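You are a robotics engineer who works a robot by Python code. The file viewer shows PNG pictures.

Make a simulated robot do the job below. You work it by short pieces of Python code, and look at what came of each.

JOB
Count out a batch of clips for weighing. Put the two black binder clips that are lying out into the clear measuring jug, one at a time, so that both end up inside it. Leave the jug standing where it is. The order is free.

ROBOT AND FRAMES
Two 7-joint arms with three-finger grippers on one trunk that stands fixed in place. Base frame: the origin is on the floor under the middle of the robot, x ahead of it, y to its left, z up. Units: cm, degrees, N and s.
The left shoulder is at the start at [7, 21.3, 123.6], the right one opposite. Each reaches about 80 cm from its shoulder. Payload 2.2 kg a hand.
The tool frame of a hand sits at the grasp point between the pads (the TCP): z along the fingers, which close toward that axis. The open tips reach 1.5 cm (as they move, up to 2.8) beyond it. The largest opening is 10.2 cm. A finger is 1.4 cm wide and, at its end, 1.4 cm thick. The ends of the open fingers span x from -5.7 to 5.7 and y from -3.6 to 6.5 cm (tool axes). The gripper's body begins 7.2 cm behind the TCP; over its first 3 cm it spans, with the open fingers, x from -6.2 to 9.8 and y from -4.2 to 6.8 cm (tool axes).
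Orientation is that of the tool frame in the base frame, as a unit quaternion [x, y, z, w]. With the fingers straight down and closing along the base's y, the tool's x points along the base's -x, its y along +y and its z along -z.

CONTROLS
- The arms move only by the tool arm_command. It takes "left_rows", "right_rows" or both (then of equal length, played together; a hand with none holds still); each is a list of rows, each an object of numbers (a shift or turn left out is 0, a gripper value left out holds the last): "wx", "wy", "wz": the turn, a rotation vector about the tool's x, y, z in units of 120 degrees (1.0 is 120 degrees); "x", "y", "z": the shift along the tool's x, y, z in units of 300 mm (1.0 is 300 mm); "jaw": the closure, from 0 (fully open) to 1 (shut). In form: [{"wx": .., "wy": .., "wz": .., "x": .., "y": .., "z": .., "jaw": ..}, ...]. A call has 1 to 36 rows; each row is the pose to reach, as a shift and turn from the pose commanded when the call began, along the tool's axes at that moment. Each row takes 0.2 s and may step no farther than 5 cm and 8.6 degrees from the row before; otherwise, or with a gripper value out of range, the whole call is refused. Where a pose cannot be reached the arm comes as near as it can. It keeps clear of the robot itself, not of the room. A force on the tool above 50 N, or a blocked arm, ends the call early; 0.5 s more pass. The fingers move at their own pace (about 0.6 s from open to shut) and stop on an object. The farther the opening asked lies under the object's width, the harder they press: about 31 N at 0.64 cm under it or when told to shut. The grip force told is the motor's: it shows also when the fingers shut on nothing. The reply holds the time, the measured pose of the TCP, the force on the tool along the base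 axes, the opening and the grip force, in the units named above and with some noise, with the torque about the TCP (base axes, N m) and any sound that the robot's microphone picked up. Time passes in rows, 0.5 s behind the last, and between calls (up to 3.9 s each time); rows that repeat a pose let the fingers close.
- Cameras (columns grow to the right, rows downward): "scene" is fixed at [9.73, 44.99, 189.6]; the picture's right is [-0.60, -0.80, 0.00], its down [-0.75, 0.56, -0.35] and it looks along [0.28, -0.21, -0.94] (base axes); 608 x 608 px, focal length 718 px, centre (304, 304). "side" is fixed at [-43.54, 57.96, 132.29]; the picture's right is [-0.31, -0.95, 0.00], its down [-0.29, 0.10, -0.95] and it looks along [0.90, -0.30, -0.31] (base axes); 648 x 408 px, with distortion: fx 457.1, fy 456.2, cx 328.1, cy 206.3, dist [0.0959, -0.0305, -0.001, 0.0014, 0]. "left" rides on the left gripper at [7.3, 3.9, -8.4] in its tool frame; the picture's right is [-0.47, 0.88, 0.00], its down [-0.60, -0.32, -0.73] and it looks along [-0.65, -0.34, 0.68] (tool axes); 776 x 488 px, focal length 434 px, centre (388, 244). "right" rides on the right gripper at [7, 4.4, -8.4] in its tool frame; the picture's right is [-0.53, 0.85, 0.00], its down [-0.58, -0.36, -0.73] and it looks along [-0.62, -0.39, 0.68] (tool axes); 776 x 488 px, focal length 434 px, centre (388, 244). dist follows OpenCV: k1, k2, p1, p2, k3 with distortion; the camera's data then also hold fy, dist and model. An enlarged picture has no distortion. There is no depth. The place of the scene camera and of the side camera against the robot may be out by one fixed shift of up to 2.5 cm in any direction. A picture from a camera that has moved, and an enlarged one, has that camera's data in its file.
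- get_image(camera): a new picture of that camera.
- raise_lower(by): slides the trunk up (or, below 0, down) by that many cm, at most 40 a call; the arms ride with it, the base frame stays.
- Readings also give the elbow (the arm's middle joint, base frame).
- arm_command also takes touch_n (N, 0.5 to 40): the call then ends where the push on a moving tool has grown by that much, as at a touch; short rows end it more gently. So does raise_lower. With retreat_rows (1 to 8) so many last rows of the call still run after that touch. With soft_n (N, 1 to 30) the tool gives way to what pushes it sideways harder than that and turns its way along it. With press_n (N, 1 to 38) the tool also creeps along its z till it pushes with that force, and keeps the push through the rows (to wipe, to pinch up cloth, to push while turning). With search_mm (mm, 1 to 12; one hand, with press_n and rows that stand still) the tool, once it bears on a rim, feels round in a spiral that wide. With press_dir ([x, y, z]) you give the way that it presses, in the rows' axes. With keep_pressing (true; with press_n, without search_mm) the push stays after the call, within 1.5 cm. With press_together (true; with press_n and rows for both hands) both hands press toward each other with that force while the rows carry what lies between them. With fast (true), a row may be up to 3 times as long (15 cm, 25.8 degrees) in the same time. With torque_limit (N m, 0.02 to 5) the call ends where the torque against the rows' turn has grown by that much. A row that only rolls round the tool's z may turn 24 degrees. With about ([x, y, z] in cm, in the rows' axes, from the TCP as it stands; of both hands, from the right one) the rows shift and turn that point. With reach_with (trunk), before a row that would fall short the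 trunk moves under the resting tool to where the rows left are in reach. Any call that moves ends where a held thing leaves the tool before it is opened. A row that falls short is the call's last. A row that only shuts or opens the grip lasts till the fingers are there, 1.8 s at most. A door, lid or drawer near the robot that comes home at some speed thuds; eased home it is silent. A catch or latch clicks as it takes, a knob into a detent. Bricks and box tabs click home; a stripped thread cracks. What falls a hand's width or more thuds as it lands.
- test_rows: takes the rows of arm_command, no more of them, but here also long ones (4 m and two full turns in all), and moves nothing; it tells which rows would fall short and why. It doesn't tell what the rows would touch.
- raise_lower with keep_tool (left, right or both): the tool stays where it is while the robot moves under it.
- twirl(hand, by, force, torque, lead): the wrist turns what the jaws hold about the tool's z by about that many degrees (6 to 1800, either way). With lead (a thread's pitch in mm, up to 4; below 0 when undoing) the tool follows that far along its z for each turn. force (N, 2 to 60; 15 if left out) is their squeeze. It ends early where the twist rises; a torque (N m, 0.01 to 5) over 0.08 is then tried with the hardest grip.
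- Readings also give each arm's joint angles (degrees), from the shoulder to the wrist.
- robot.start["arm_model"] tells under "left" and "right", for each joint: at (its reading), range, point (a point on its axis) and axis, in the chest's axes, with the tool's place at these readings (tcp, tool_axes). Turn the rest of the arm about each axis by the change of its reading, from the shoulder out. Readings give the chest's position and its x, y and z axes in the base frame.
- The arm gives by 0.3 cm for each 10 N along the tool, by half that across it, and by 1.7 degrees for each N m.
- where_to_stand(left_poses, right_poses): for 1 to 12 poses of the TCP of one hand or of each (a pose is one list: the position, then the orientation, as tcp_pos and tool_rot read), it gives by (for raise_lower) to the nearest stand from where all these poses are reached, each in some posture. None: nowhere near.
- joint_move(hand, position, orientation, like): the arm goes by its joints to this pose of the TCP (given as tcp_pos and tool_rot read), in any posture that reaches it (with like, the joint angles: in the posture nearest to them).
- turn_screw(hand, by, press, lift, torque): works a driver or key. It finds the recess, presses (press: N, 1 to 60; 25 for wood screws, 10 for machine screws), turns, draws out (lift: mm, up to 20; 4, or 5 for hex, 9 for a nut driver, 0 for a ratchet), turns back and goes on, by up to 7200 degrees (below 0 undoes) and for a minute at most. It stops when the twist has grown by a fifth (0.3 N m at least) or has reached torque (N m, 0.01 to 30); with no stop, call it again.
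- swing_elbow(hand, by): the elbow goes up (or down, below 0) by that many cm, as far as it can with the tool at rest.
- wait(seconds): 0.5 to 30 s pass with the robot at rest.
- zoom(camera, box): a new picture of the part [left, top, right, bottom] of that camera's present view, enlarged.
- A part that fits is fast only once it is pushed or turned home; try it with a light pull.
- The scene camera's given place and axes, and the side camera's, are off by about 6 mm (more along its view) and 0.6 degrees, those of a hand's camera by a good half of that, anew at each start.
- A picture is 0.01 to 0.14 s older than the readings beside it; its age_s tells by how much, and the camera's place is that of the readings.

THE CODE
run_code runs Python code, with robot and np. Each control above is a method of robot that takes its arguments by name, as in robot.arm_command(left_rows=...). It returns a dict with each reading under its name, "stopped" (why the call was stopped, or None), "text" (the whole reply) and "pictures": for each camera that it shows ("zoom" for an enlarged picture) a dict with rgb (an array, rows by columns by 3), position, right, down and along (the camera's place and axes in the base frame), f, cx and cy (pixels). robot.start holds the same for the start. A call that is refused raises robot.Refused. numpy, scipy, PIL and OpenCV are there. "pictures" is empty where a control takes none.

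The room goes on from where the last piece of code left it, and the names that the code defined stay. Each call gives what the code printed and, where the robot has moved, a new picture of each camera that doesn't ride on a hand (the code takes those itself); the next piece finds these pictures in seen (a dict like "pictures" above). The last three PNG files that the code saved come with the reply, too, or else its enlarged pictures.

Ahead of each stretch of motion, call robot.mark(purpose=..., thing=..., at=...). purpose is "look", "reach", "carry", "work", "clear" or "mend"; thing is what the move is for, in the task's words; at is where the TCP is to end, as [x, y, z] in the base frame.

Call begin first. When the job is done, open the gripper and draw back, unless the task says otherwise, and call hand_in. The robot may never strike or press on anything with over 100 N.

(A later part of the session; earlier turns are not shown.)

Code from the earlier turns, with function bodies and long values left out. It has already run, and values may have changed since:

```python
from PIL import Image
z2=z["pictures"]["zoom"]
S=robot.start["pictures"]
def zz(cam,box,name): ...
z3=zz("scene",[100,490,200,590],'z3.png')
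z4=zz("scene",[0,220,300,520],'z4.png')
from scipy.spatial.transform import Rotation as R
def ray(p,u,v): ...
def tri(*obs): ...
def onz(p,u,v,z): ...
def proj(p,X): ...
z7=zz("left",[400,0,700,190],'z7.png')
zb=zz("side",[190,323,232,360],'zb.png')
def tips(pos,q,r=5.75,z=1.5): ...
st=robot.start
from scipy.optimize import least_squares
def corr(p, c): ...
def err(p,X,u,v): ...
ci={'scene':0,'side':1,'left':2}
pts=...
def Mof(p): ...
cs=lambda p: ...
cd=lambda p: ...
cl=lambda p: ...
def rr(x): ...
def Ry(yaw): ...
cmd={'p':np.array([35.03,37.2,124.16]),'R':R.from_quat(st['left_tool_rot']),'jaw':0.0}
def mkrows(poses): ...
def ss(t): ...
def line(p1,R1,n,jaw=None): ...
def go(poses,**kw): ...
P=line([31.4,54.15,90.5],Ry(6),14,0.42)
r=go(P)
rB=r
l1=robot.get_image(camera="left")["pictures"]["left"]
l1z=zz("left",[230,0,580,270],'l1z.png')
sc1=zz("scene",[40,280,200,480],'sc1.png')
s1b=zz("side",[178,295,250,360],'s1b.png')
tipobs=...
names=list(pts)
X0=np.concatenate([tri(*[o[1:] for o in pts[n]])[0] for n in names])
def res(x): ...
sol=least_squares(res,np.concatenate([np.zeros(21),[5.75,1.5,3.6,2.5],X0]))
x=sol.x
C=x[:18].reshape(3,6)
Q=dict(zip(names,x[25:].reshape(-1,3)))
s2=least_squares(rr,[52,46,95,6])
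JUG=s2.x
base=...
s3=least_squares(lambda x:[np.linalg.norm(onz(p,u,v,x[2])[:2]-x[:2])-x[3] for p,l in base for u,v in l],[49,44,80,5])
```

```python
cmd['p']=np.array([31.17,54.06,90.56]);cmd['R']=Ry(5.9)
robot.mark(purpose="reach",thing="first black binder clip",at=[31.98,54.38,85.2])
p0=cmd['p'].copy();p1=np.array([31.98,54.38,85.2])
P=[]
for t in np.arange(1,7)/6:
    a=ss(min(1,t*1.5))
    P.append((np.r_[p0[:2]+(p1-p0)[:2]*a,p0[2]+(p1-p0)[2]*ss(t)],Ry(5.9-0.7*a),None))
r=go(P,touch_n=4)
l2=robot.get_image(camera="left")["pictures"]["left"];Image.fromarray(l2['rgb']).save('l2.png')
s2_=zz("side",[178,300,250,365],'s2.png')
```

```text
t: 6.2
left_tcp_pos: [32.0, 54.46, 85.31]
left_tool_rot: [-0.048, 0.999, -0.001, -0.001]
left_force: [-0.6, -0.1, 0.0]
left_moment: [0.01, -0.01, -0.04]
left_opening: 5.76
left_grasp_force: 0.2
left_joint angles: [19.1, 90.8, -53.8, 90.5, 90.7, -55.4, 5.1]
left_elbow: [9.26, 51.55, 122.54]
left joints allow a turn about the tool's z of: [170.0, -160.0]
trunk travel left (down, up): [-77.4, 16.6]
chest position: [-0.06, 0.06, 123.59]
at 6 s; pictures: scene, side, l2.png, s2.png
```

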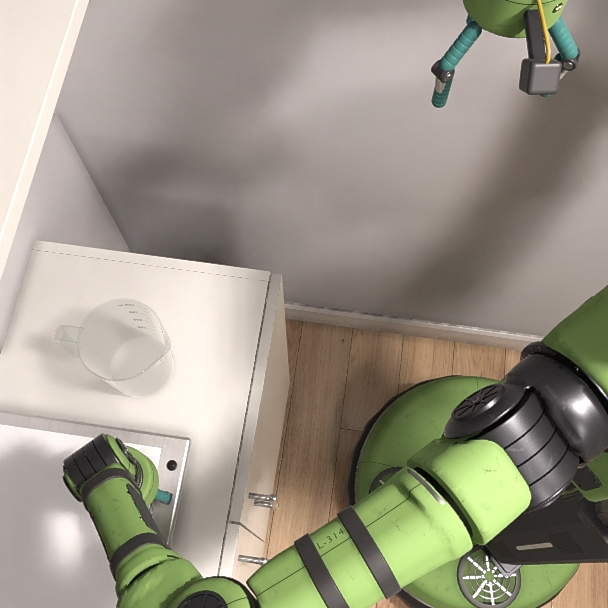

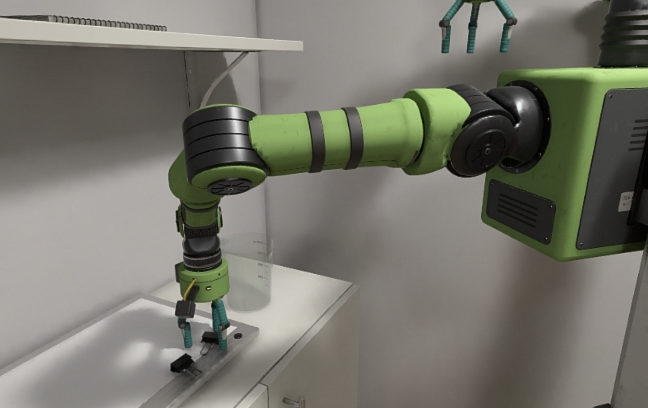

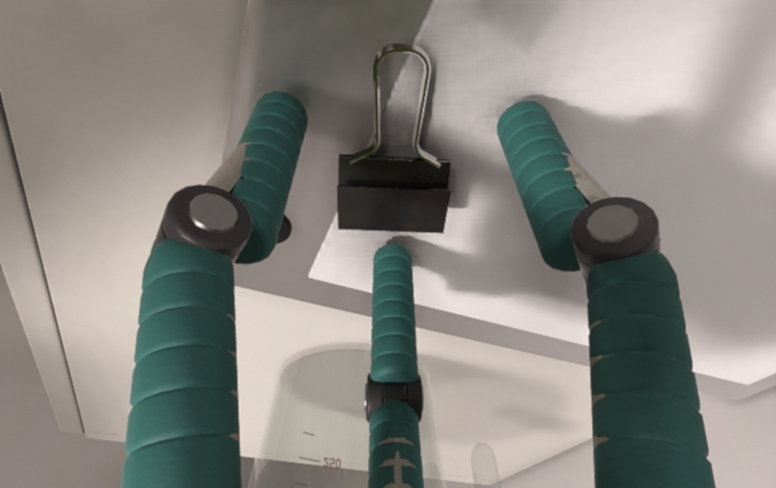

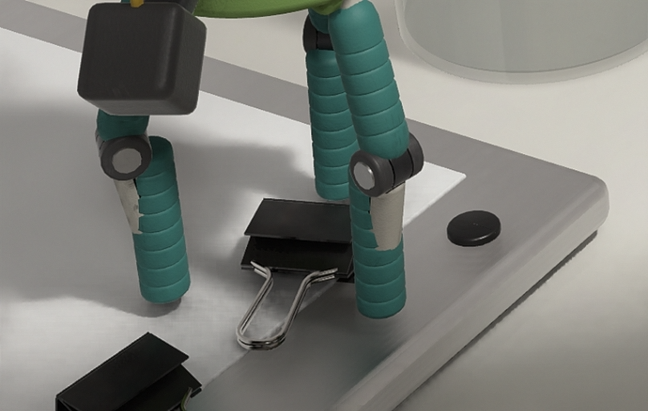

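```python
r=go([(cmd['p'],cmd['R'],j) for j in (0.62,0.76)])
l3=robot.get_image(camera="left")["pictures"]["left"];Image.fromarray(l3['rgb']).save('l3.png')
s3_=zz("side",[178,300,250,365],'s3.png')
```

```text
t: 7.8
left_tcp_pos: [32.0, 54.46, 85.27]
left_tool_rot: [-0.048, 0.999, -0.001, -0.001]
left_force: [-0.1, 0.1, -0.7]
left_mean force: [-0.22, 0.1, 0.18]
left_moment: [-0.04, 0.01, 0.0]
left_opening: 2.85
left_grasp_force: 29.3
left_joint angles: [19.1, 90.8, -53.8, 90.5, 90.7, -55.4, 5.1]
left_elbow: [8.92, 51.35, 122.51]
left joints allow a turn about the tool's z of: [170.0, -160.0]
trunk travel left (down, up): [-77.4, 16.6]
chest position: [-0.06, 0.06, 123.59]
at 8 s; pictures: scene, side, l3.png, s3.png
```

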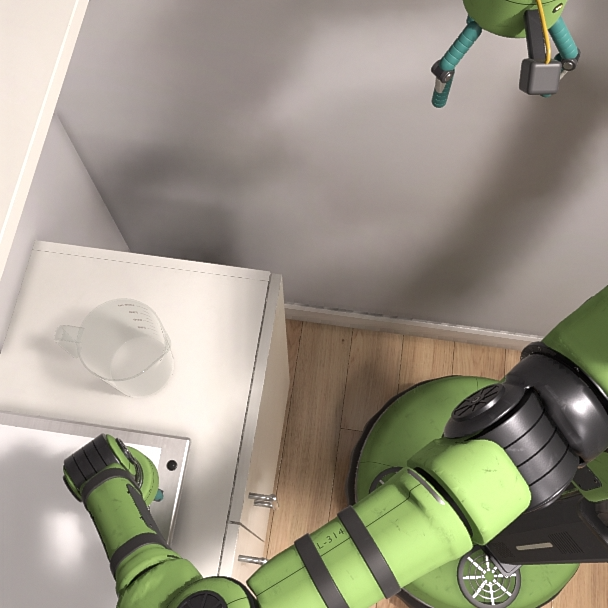

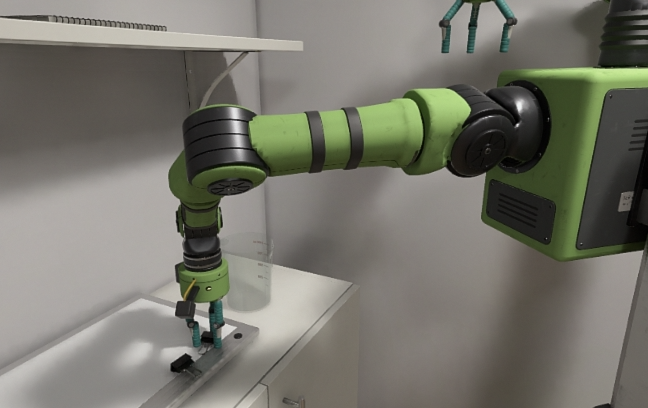

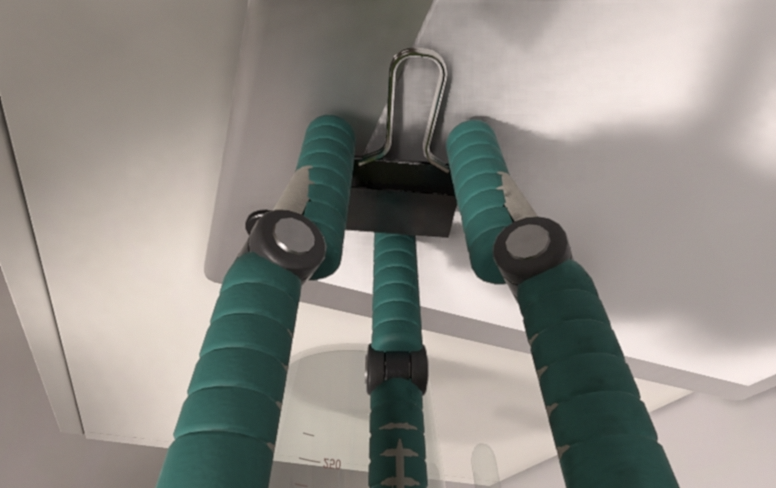

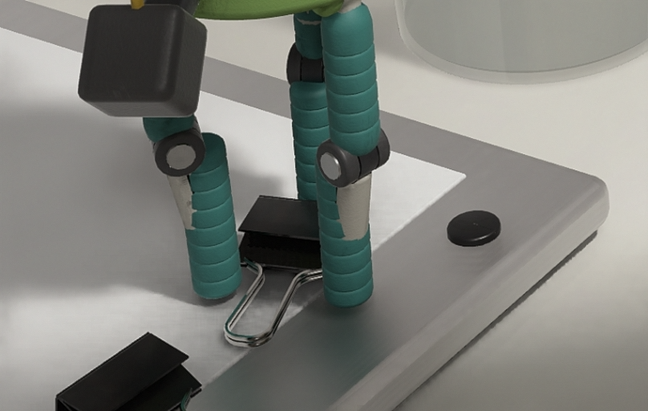

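```python
def cs01(t,a,b): return ss(float(np.clip((t-a)/(b-a),0,1)))
def arc(p1,ztop,yaw0,yaw1,n,up=(0,.55),xy=(.2,1),dn=(.75,1),jaw=None,jw=(.3,.7)):
    p0=cmd['p'].copy();p1=np.array(p1,float);P=[]
    for t in np.arange(1,n+1)/n:
        a=cs01(t,*xy)
        z=p0[2]+(ztop-p0[2])*cs01(t,*up)+(p1[2]-ztop)*cs01(t,*dn)
        P.append((np.r_[p0[:2]+(p1-p0)[:2]*a,z],Ry(yaw0+(yaw1-yaw0)*a),None if jaw is None else cmd['jaw']+(jaw-cmd['jaw'])*cs01(t,*jw)))
    return P
P=arc([49.3,44.5,99.0],100.3,5.2,5.2,14)
for p in P: print(p[0],round(np.linalg.norm(p[0][:2]-JUG[:2]),1))
robot.mark(purpose="carry",thing="first black binder clip",at=[49.3,44.5,88.7])
r=go(P)
l4=robot.get_image(camera="left")["pictures"]["left"];Image.fromarray(l4['rgb']).save('l4.png')
s4_=zz("side",[190,170,310,320],'s4.png')
```

```text
[31.98 54.38 85.9 ] 19.6
[31.98 54.38 87.73] 19.6
[32.   54.37 90.29] 19.5
[32.53 54.06 93.19] 18.9
[33.72 53.39 96.03] 17.5
[35.41 52.42 98.42] 15.6
[37.46 51.25 99.95] 13.2
[ 39.71  49.97 100.3 ] 10.7
[ 42.03  48.65 100.3 ] 8.0
[ 44.25  47.38 100.3 ] 5.4
[ 46.24  46.25 100.23] 3.1
[47.84 45.33 99.79] 1.3
[48.91 44.72 99.26] 0.1
[49.3 44.5 99. ] 0.4
t: 11.1
left_tcp_pos: [49.5, 44.79, 98.95]
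left_tool_rot: [-0.048, 0.999, -0.001, -0.002]
left_force: [0.3, 0.4, 0.2]
left_moment: [0.01, 0.02, 0.0]
left_opening: 2.64
left_grasp_force: 18.5
left_joint angles: [51.6, 57.5, -35.8, 77.9, 66.0, -104.7, 13.2]
left_elbow: [22.25, 45.72, 114.36]
left joints allow a turn about the tool's z of: [180.0, -160.0]
trunk travel left (down, up): [-77.4, 16.6]
chest position: [-0.05, 0.06, 123.59]
at 11 s; pictures: scene, side, l4.png, s4.png
```

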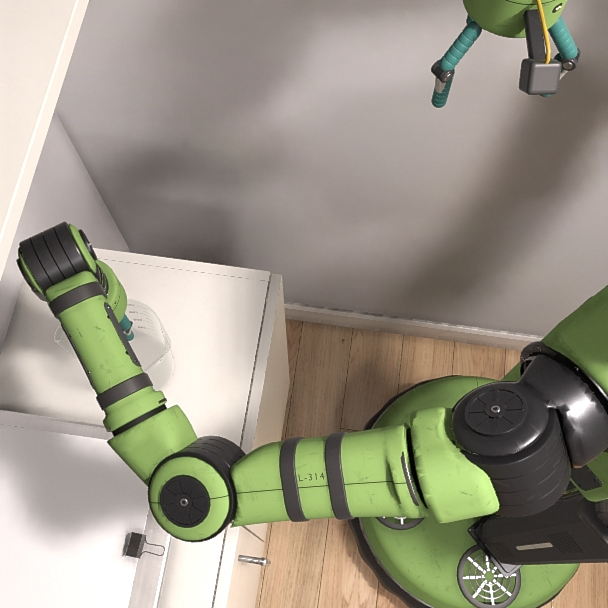

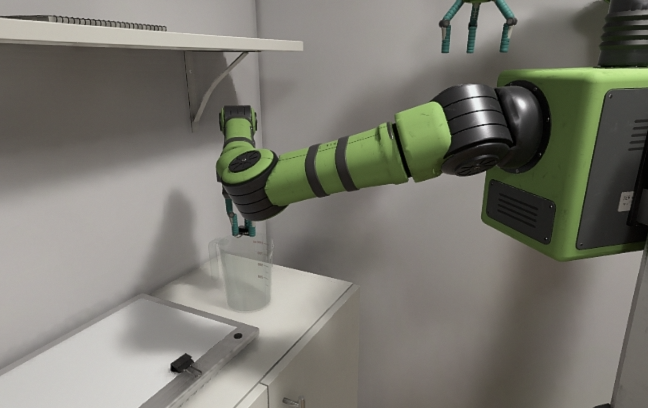

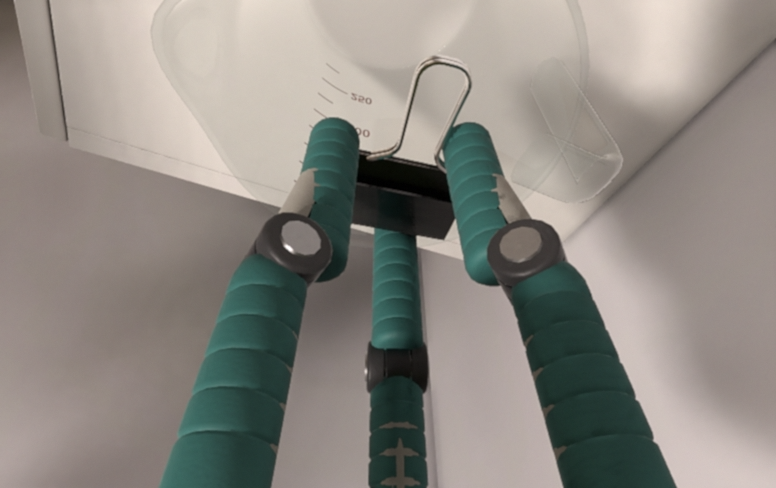

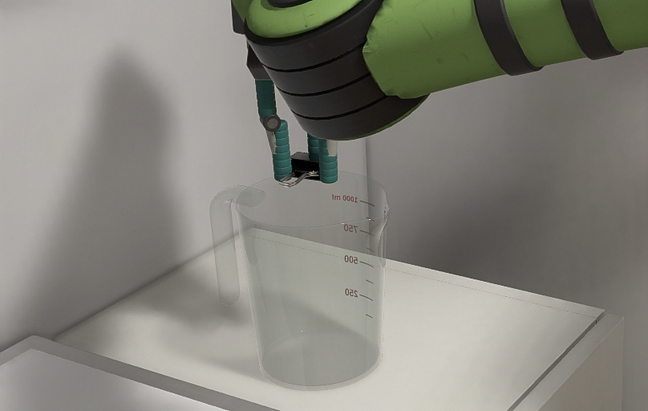

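```python
from PIL import ImageDraw
def overlay(p,name,circs,sc=1.5):
    a=p['rgb'].astype(float);a=np.clip((a-120)*2.0,0,255).astype(np.uint8)
    im=Image.fromarray(a).resize((int(a.shape[1]*sc),int(a.shape[0]*sc)));d=ImageDraw.Draw(im)
    for c,rad in circs:
        for t in np.radians(np.arange(0,360,6)):
            u,v=proj(p,np.array(c)+rad*np.array([np.cos(t),np.sin(t),0]))*sc
            d.ellipse([u-1.5,v-1.5,u+1.5,v+1.5],fill='red')
    im.save(name)
overlay(cl(l4),'o4.png',[(JUG[:3],JUG[3]),([JUG[0],JUG[1],80.4],4.7)])
scA=zz("scene",[105,510,185,580],'scA.png')
sdA=zz("side",[162,345,210,385],'sdA.png')
print(l4['position']-R.from_quat(r['left_tool_rot']).apply([7.3,3.9,-8.4]))
```

```text
[49.61 44.63 99.15]
at 11 s; pictures: o4.png, scA.png, sdA.png
```

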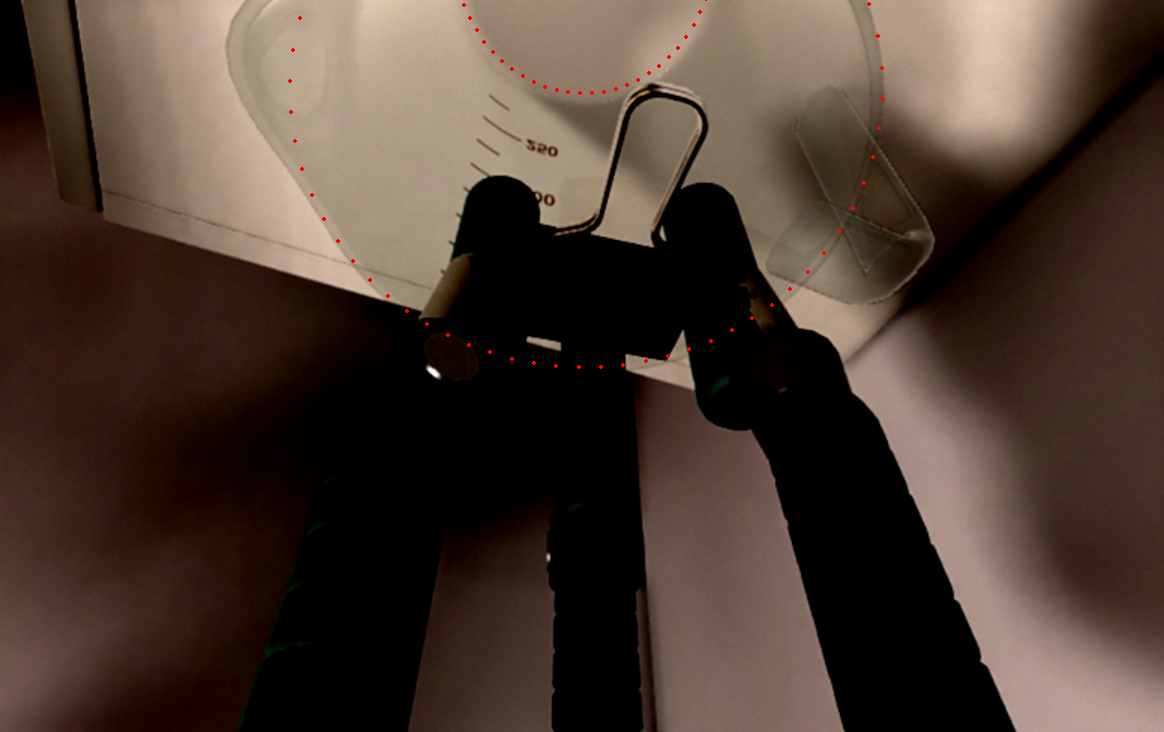

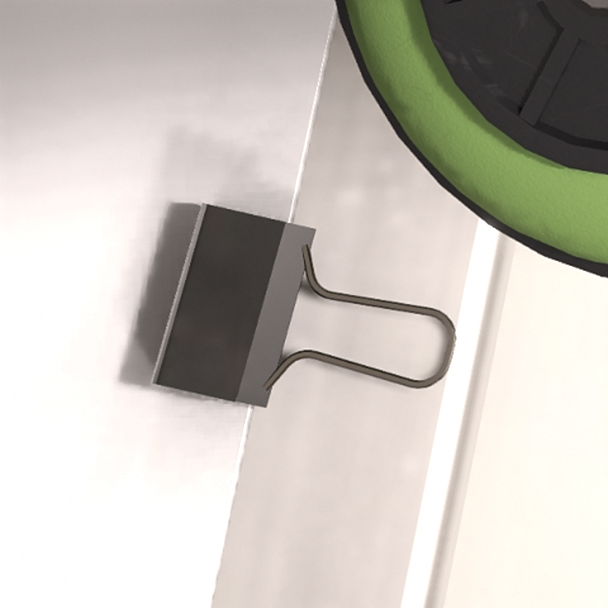

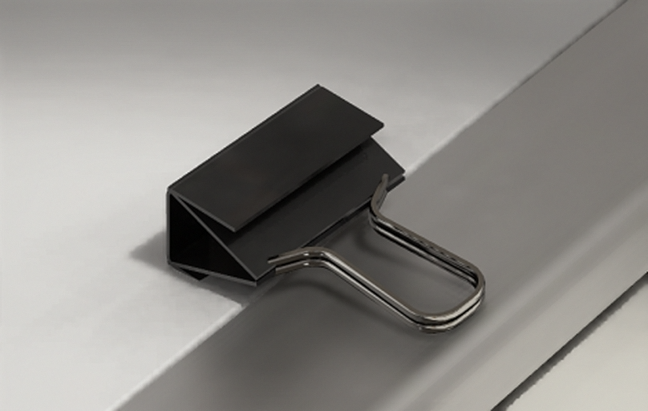

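```python
robot.mark(purpose="carry",thing="first black binder clip",at=[49.25,44.55,88.7])
r=go(line([49.08,44.42,88.65],cmd['R'],7))
l5=robot.get_image(camera="left")["pictures"]["left"];Image.fromarray(l5['rgb']).save('l5.png')
s5_=zz("side",[190,200,310,320],'s5.png')
```

```text
t: 12.9
left_tcp_pos: [49.11, 44.46, 88.52]
left_tool_rot: [-0.046, 0.999, -0.001, 0.0]
left_force: [0.4, 0.5, -0.2]
left_moment: [0.03, 0.02, -0.02]
left_opening: 2.64
left_grasp_force: 18.4
left_joint angles: [41.1, 54.4, -37.4, 73.1, 62.5, -91.0, 11.3]
left_elbow: [21.16, 44.82, 110.75]
left joints allow a turn about the tool's z of: [180.0, -230.0]
trunk travel left (down, up): [-77.4, 16.6]
chest position: [-0.06, 0.07, 123.59]
at 13 s; pictures: scene, side, l5.png, s5.png
```

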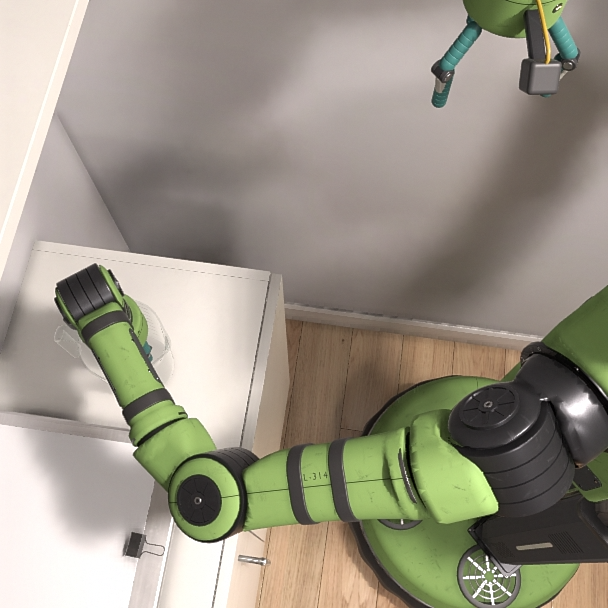

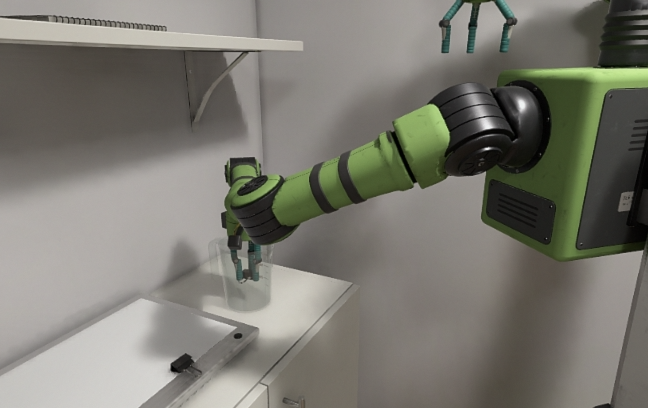

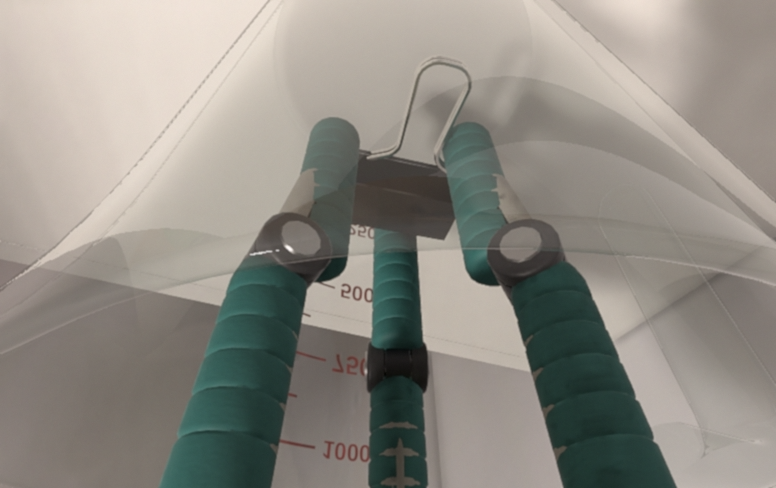

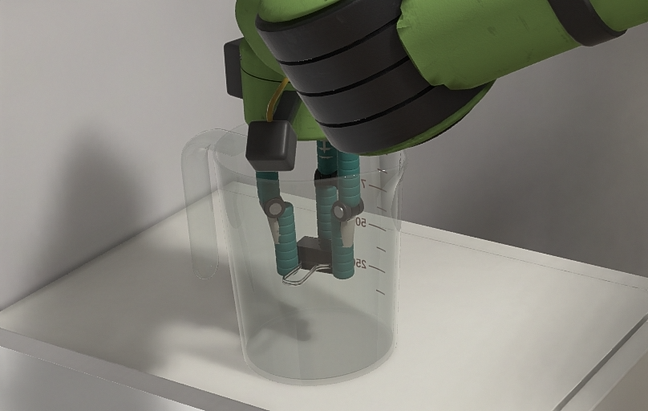

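```python
robot.mark(purpose="clear",thing="first black binder clip",at=[49.1,44.45,88.6])
r=go([(cmd['p'],cmd['R'],0.58)])
l6=robot.get_image(camera="left")["pictures"]["left"];Image.fromarray(l6['rgb']).save('l6.png')
s6_=zz("side",[190,200,310,320],'s6.png')
A={}
for n,a,b in [('b1',(168,188),(153,383)),('b2',(318,85),(202,203)),('m1',(256,281),(267,407)),('m2',(405,172),(316,229)),('f1',(234,230),(238,401)),('f2',(384,125),(287,222))]:
    A[n],e=tri((cd(sdA),*a),(cs(scA),*b));print(n,A[n],e)
w=(A['b2']-A['b1']+A['m2']-A['m1']+A['f2']-A['f1']);print(np.degrees(np.arctan2(w[1],w[0])))
print('paper edge',onz(cs(scA),250,405,82.2),onz(cs(scA),290,222,82.2))
```

```text
t: 13.5
left_tcp_pos: [49.12, 44.44, 88.5]
left_tool_rot: [-0.047, 0.999, -0.001, -0.001]
left_force: [-0.2, -0.2, -0.2]
left_mean force: [0.45, -0.11, 0.0]
left_moment: [-0.05, 0.01, -0.01]
left_opening: 4.03
left_grasp_force: 0.0
left_joint angles: [41.1, 54.3, -37.5, 73.1, 62.5, -91.0, 11.3]
left_elbow: [21.16, 44.82, 110.75]
left joints allow a turn about the tool's z of: [180.0, -230.0]
trunk travel left (down, up): [-77.4, 16.6]
chest position: [-0.06, 0.06, 123.59]
b1 [26.25 61.06 83.87] [0.01, 0.01]
b2 [28.37 58.66 83.87] [0.03, 0.03]
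m1 [24.8  59.8  82.84] [0.0, 0.0]
m2 [26.88 57.38 82.9 ] [0.01, 0.01]
f1 [25.09 60.05 83.66] [0.01, 0.01]
f2 [27.19 57.63 83.67] [0.01, 0.01]
-48.94370856388791
paper edge [25.11 60.13 82.2 ] [27.39 57.8  82.2 ]
at 14 s; pictures: scene, side, l6.png, s6.png
```

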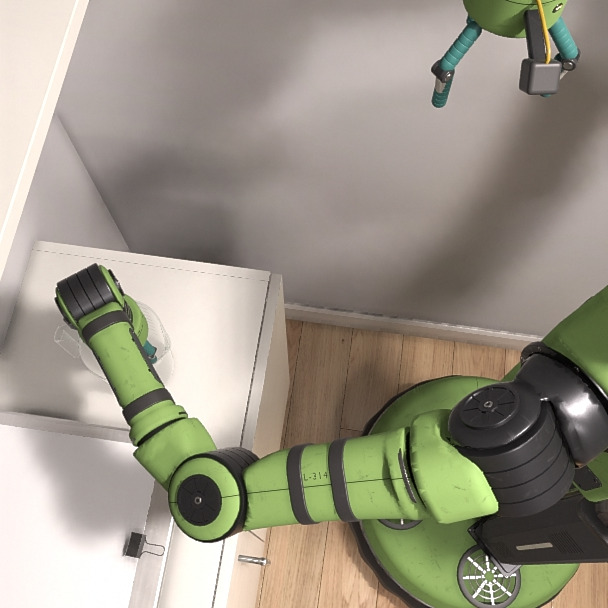

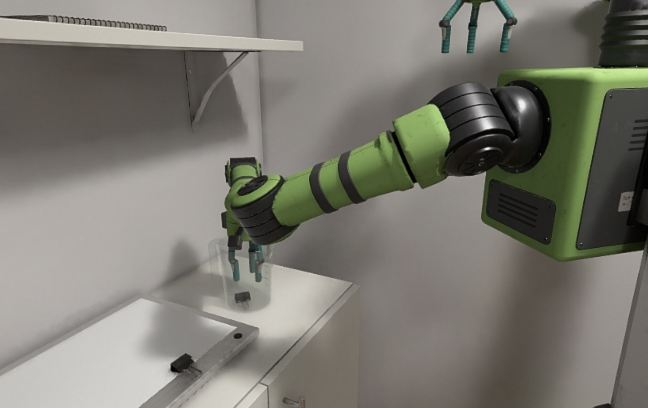

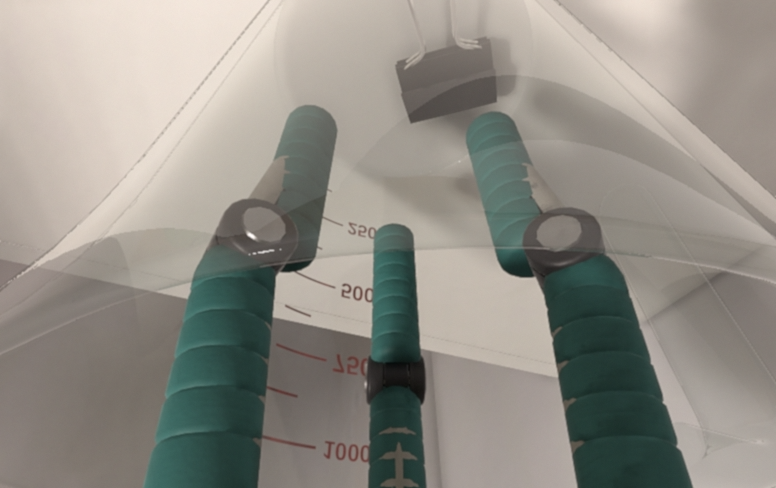

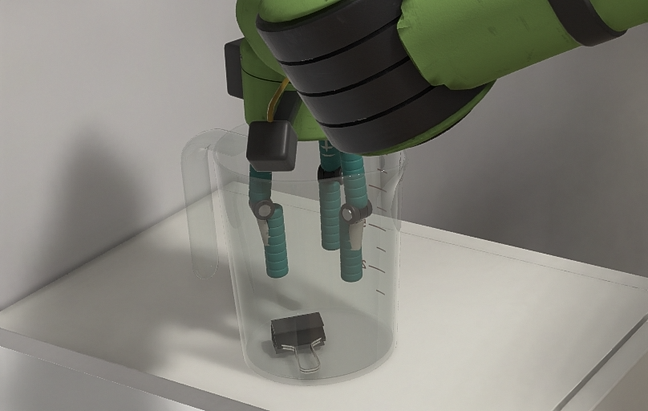

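```python
P=arc([26.25,58.85,89.0],100.3,5.2,-48.9,22,up=(0,.36),xy=(.29,.92),dn=(.62,1),jaw=0.42,jw=(.5,.85))
for p in P: print(p[0],round(np.linalg.norm(p[0][:2]-JUG[:2]),1),round(p[2],2))
t=robot.test_rows(left_rows=mkrows(P))['text'];print(t)
if 'every row' in t:
    robot.mark(purpose="reach",thing="second black binder clip",at=[26.2,58.9,85.2])
    r=go(P)
    l7=robot.get_image(camera="left")["pictures"]["left"];Image.fromarray(l7['rgb']).save('l7.png')
    l7z=zz("left",[230,0,580,270],'l7z.png')
    s7_=zz("side",[140,305,230,390],'s7.png')
```

```text
[49.08 44.42 89.16] 0.3 0.58
[49.08 44.42 90.5 ] 0.3 0.58
[49.08 44.42 92.4 ] 0.3 0.58
[49.08 44.42 94.56] 0.3 0.58
[49.08 44.42 96.72] 0.3 0.58
[49.08 44.42 98.58] 0.3 0.58
[48.95 44.5  99.86] 0.2 0.58
[ 48.22  44.97 100.3 ] 0.8 0.58
[ 46.94  45.77 100.3 ] 2.3 0.58
[ 45.22  46.86 100.3 ] 4.3 0.58
[ 43.16  48.16 100.3 ] 6.8 0.58
[ 40.86  49.61 100.3 ] 9.5 0.57
[ 38.43  51.15 100.3 ] 12.4 0.55
[ 35.97  52.71 100.24] 15.3 0.53
[33.57 54.22 99.5 ] 18.1 0.5
[31.35 55.62 98.11] 20.7 0.47
[29.41 56.85 96.29] 23.0 0.44
[27.85 57.84 94.29] 24.9 0.42
[26.77 58.52 92.32] 26.2 0.42
[26.27 58.84 90.63] 26.7 0.42
[26.25 58.85 89.45] 26.8 0.42
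[26.25 58.85 89.  ] 26.8 0.42
every row is in reach
t: 18.6
left_tcp_pos: [26.55, 58.95, 89.02]
left_tool_rot: [0.414, 0.91, -0.002, 0.0]
left_force: [0.4, 0.1, -0.8]
left_moment: [0.02, -0.03, 0.0]
left_opening: 5.64
left_grasp_force: 0.0
left_joint angles: [23.4, 103.3, -65.7, 91.8, 104.8, -49.1, -62.7]
left_elbow: [6.22, 51.28, 127.91]
left joints allow a turn about the tool's z of: [110.0, -270.0]
trunk travel left (down, up): [-77.4, 16.6]
chest position: [-0.06, 0.07, 123.64]
at 19 s; pictures: scene, side, l7.png, l7z.png, s7.png
```

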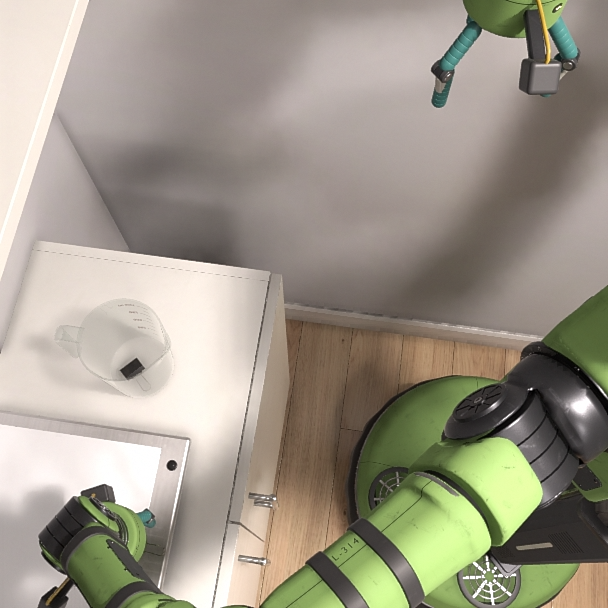

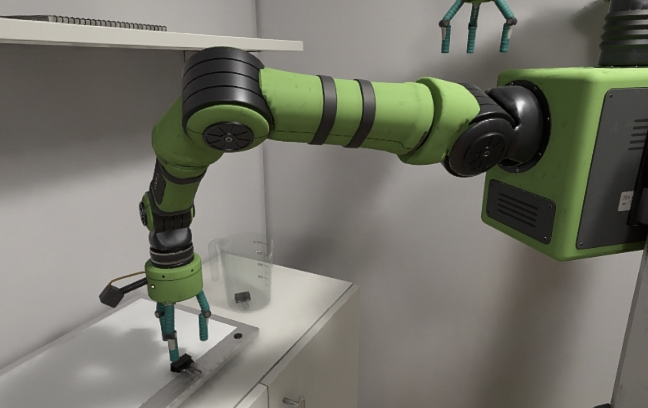

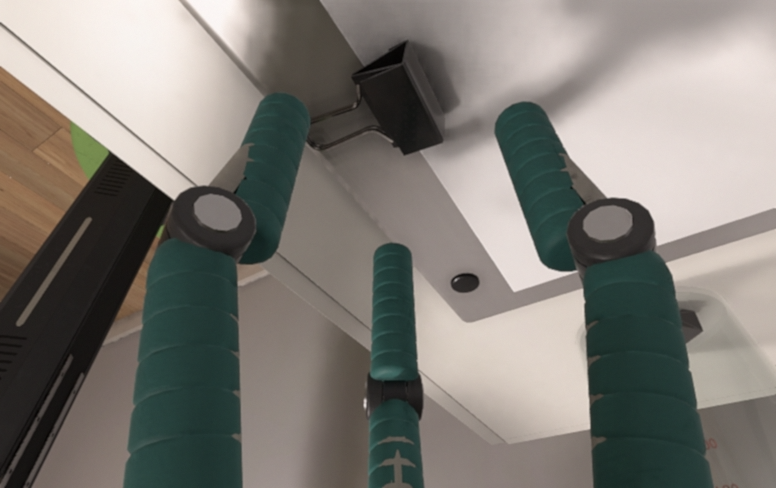

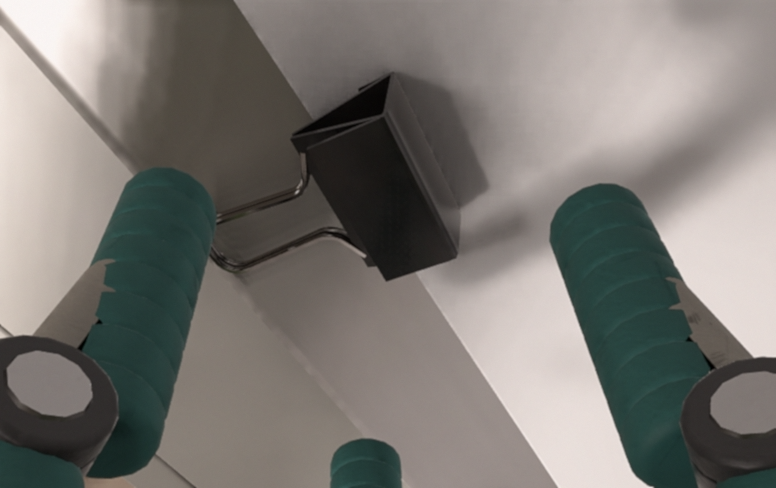

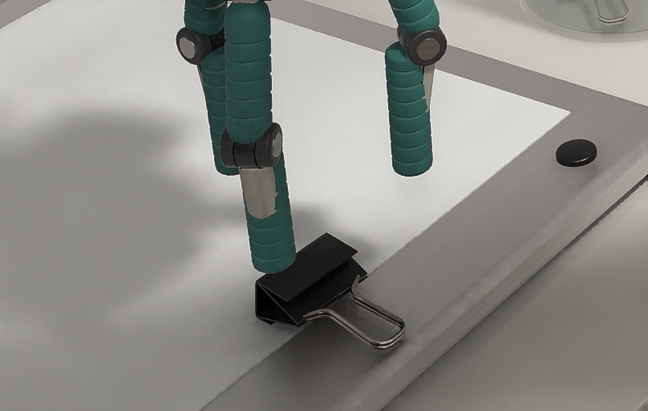

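```python
for n,(u,v) in [('b1',(384,116)),('b2',(457,257)),('f2',(387,281)),('f1',(306,148)),('m1',(291,139))]:
    print(n,A[n],onz(cl(l7z),u,v,A[n][2]),proj(cl(l7z),A[n]))
Rr=R.from_quat(r['left_tool_rot'])
print(l7['position']-Rr.apply([7.3,3.9,-8.4]))
T=np.array([tri((cl(l7z),*a),(cd(s7_),*b))[0] for a,b in [((596,222),(231,168)),((170,205),(274,264)),((366,459),(412,168))]]);print(T,T.mean(0))
T1=np.array([tri((cl(l1z),*a),(cd(s1b),*b))[0] for a,b in [((601,221),(166,178)),((166,203),(388,192)),((366,462),(341,81))]]);print(T1,T1.mean(0),rB['left_tcp_pos'])
# where the first clip sat when held, in tool axes through the same camera
Rb=R.from_quat([-0.048,0.999,-0.001,-0.001])
print(onz(cl(l3),449,237,83.83),onz(cl(l3),345,230,83.83),onz(cl(l2),444,233,83.83),onz(cl(l2),338,229,83.83), l3['position']-Rb.apply([7.3,3.9,-8.4]))
```

```text
b1 [26.25 61.06 83.87] [26.28 60.96 83.87] [383.7  109.73]
b2 [28.37 58.66 83.87] [28.42 58.55 83.87] [456.64 252.04]
f2 [27.19 57.63 83.67] [27.26 57.54 83.67] [384.54 276.34]
f1 [25.09 60.05 83.66] [25.1  59.97 83.66] [306.   143.87]
m1 [24.8  59.8  82.84] [24.84 59.66 82.84] [290.21 131.69]
[26.53 59.   89.24]
[[29.31 61.5  86.66]
 [23.14 60.18 86.59]
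 [27.28 55.47 86.67]] [26.58 59.05 86.64]
[[30.97 57.75 87.95]
 [28.19 51.89 88.06]
 [34.6  52.55 88.11]] [31.25 54.07 88.04] [31.17, 54.06, 90.53]
[34.49 55.14 83.83] [32.97 52.27 83.83] [34.3  55.04 83.83] [32.88 52.08 83.83] [32.18 54.3  85.34]
at 19 s; pictures: none, as the robot has not moved
```

```python
robot.mark(purpose="reach",thing="second black binder clip",at=[26.1,58.8,85.25])
p0=cmd['p'].copy();p1=p0+np.array([-0.44,-0.18,-3.85])
P=[]
for t in np.arange(1,6)/5:
    a=ss(min(1,t*1.5))
    P.append((np.r_[p0[:2]+(p1-p0)[:2]*a,p0[2]+(p1-p0)[2]*ss(t)],cmd['R'],None))
r=go(P,touch_n=4)
l8=robot.get_image(camera="left")["pictures"]["left"];Image.fromarray(l8['rgb']).save('l8.png')
l8z=zz("left",[230,50,580,320],'l8z.png')
s8_=zz("side",[140,315,230,400],'s8.png')
```

```text
t: 20.9
left_tcp_pos: [25.9, 58.78, 85.1]
left_tool_rot: [0.414, 0.91, -0.001, -0.001]
left_force: [0.2, -0.8, 0.2]
left_moment: [0.05, 0.0, -0.01]
left_opening: 5.64
left_grasp_force: 0.0
left_joint angles: [21.5, 98.9, -68.4, 89.2, 103.0, -44.2, -62.1]
left_elbow: [7.2, 51.5, 126.04]
left joints allow a turn about the tool's z of: [110.0, -230.0]
trunk travel left (down, up): [-77.4, 16.6]
chest position: [-0.06, 0.06, 123.64]
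at 21 s; pictures: scene, side, l8.png, l8z.png, s8.png
```

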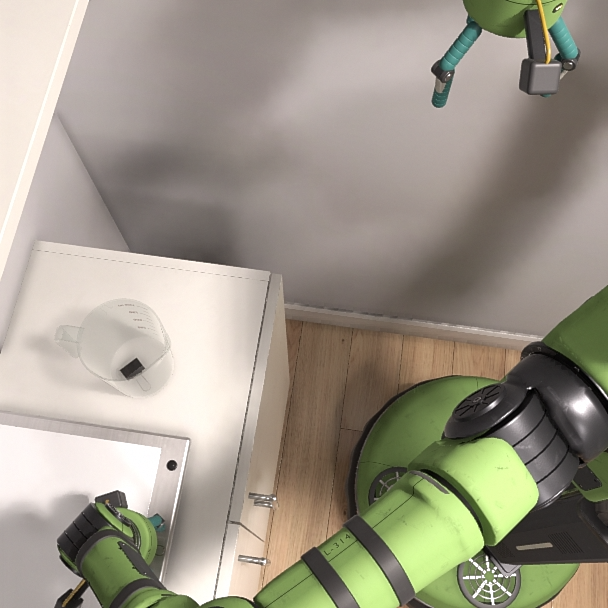

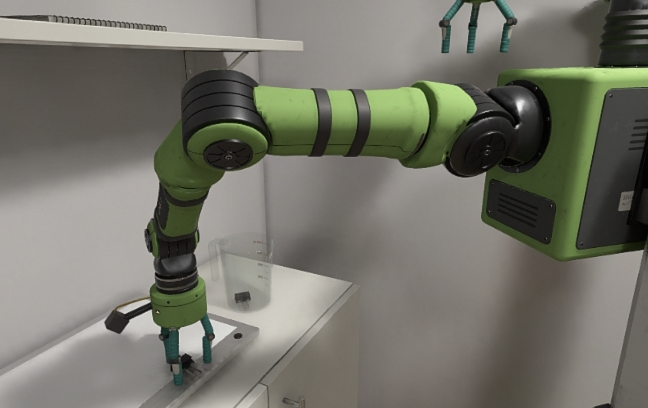

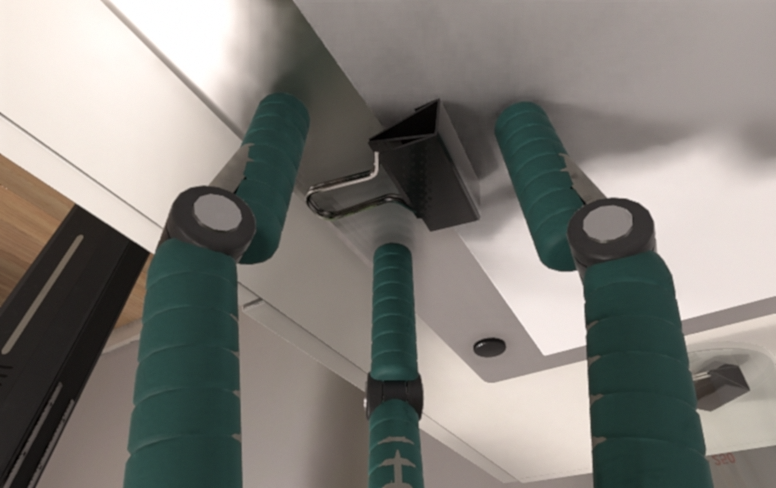

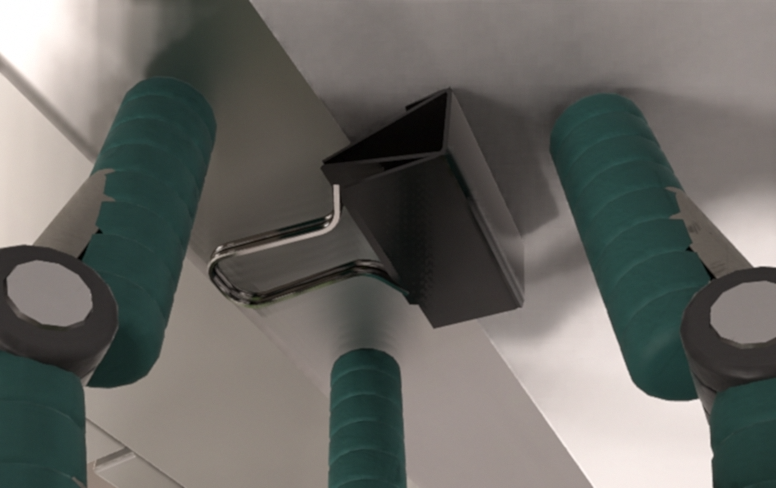

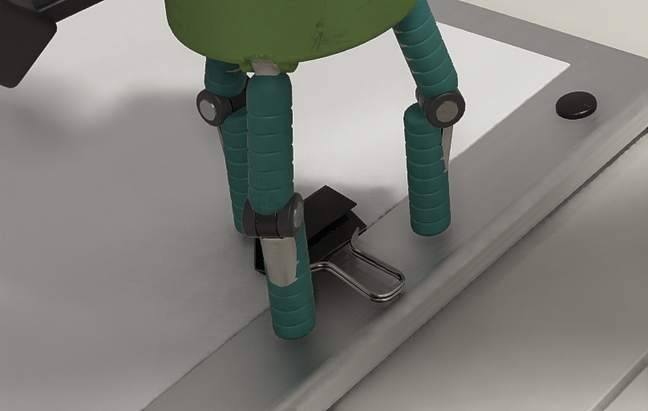

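```python
Rr=R.from_quat(r['left_tool_rot'])
tc=l8['position']-Rr.apply([7.3,3.9,-8.4]);ax=tc[:2]+[0.13,-0.09];print(tc)
bd=np.array([0.754,0.657]);lat=np.array([-0.657,0.754])
for n,(u,v) in [('b1',(444,151)),('b2',(523,306)),('f2',(434,328)),('f1',(338,182)),('m1',(322,163))]:
    X=onz(cl(l8z),u,v,A[n][2]);print(n,X,round((X[:2]-ax)@bd,2),round((X[:2]-ax)@lat,2))
T=np.array([tri((cl(l8z),*a),(cd(s8_),*b))[0] for a,b in [((596,132),(254,227)),((170,115),(294,330)),((366,369),(431,228))]]);print(T,T.mean(0))
```

```text
[25.83 58.67 85.14]
b1 [26.26 60.91 83.87] 1.76 1.57
b2 [28.41 58.45 83.87] 1.76 -1.7
f2 [27.24 57.44 83.67] 0.21 -1.7
f1 [25.01 59.95 83.66] 0.18 1.66
m1 [24.81 59.66 82.84] -0.16 1.57
[[28.65 61.1  82.58]
 [22.46 59.88 82.59]
 [26.59 55.15 82.64]] [25.9  58.71 82.6 ]
at 21 s; pictures: none, as the robot has not moved
```

```python
p1=cmd['p']+np.array([0.15,0.08,0.08])
r=go([(p1,cmd['R'],j) for j in (0.62,0.76)])
l9=robot.get_image(camera="left")["pictures"]["left"];Image.fromarray(l9['rgb']).save('l9.png')
s9_=zz("side",[140,315,230,400],'s9.png')
```

```text
t: 22.2
left_tcp_pos: [26.01, 58.8, 85.17]
left_tool_rot: [0.414, 0.91, -0.001, -0.001]
left_force: [0.6, 0.4, 0.2]
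left_moment: [-0.02, 0.0, 0.0]
left_opening: 2.67
left_grasp_force: 17.9
left_joint angles: [21.7, 98.7, -68.1, 88.7, 103.0, -44.8, -62.3]
left_elbow: [7.5, 51.42, 125.46]
left joints allow a turn about the tool's z of: [110.0, -230.0]
trunk travel left (down, up): [-77.4, 16.6]
chest position: [-0.06, 0.06, 123.64]
at 22 s; pictures: scene, side, l9.png, s9.png
```

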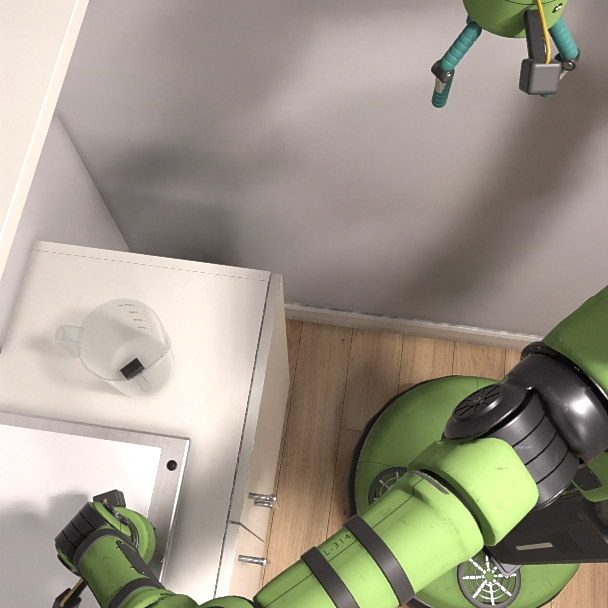

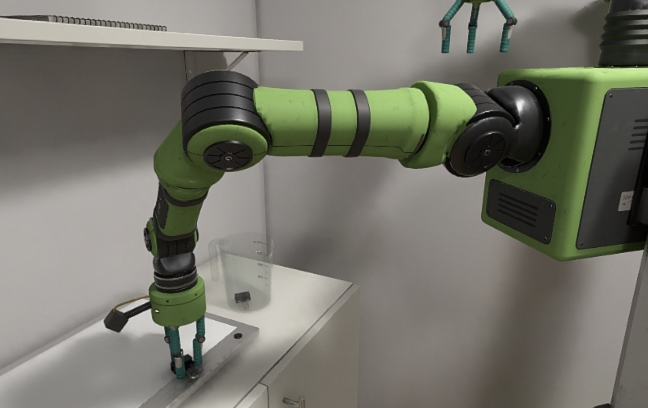

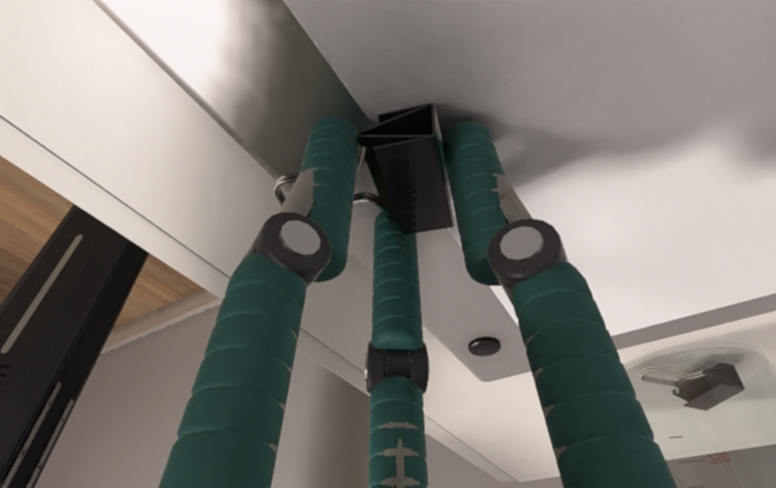

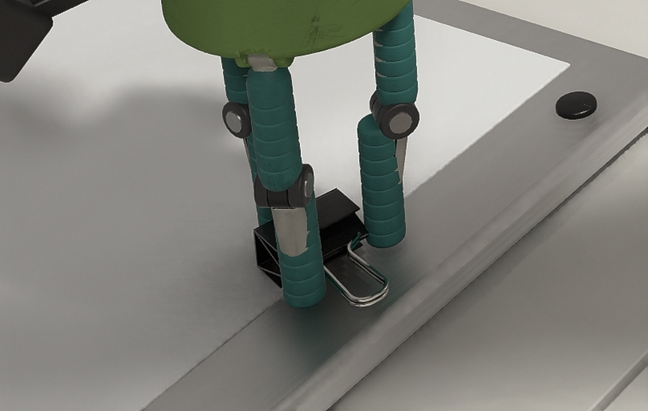

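```python
P=arc([49.18,44.8,88.75],100.3,-48.9,-48.9,25,up=(0,.38),xy=(.1,.68),dn=(.62,1))
for p in P: print(p[0],round(np.linalg.norm(p[0][:2]-JUG[:2]),1))
t=robot.test_rows(left_rows=mkrows(P))['text'];print(t)
if 'every row' in t:
    robot.mark(purpose="carry",thing="second black binder clip",at=[49.2,44.8,88.7])
    r=go(P)
    l10=robot.get_image(camera="left")["pictures"]["left"];Image.fromarray(l10['rgb']).save('l10.png')
    s10=zz("side",[190,200,310,320],'s10.png')
```

```text
[25.96 58.75 85.7 ] 27.0
[25.96 58.75 86.95] 27.0
[26.04 58.7  88.79] 26.9
[26.65 58.33 91.  ] 26.2
[27.79 57.65 93.36] 24.8
[29.37 56.7  95.67] 23.0
[31.28 55.55 97.72] 20.8
[33.45 54.25 99.29] 18.2
[ 35.77  52.85 100.18] 15.5
[ 38.17  51.41 100.3 ] 12.7
[ 40.54  49.99 100.3 ] 9.9
[ 42.8   48.63 100.3 ] 7.3
[ 44.85  47.4  100.3 ] 4.9
[ 46.61  46.34 100.3 ] 2.9
[ 47.98  45.52 100.3 ] 1.3
[ 48.86  44.99 100.21] 0.3
[49.18 44.8  99.53] 0.2
[49.18 44.8  98.32] 0.2
[49.18 44.8  96.75] 0.2
[49.18 44.8  94.98] 0.2
[49.18 44.8  93.17] 0.2
[49.18 44.8  91.48] 0.2
[49.18 44.8  90.07] 0.2
[49.18 44.8  89.11] 0.2
[49.18 44.8  88.75] 0.2
every row is in reach
t: 27.6
left_tcp_pos: [49.36, 44.79, 88.68]
left_tool_rot: [0.413, 0.911, 0.0, 0.0]
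left_force: [-0.6, -0.4, -0.5]
left_moment: [0.02, 0.03, -0.02]
left_opening: 2.67
left_grasp_force: 18.2
left_joint angles: [42.3, 54.8, -38.9, 72.2, 63.1, -90.4, -43.4]
left_elbow: [21.14, 44.91, 111.18]
left joints allow a turn about the tool's z of: [130.0, -280.0]
trunk travel left (down, up): [-77.4, 16.6]
chest position: [-0.05, 0.06, 123.61]
at 28 s; pictures: scene, side, l10.png, s10.png
```

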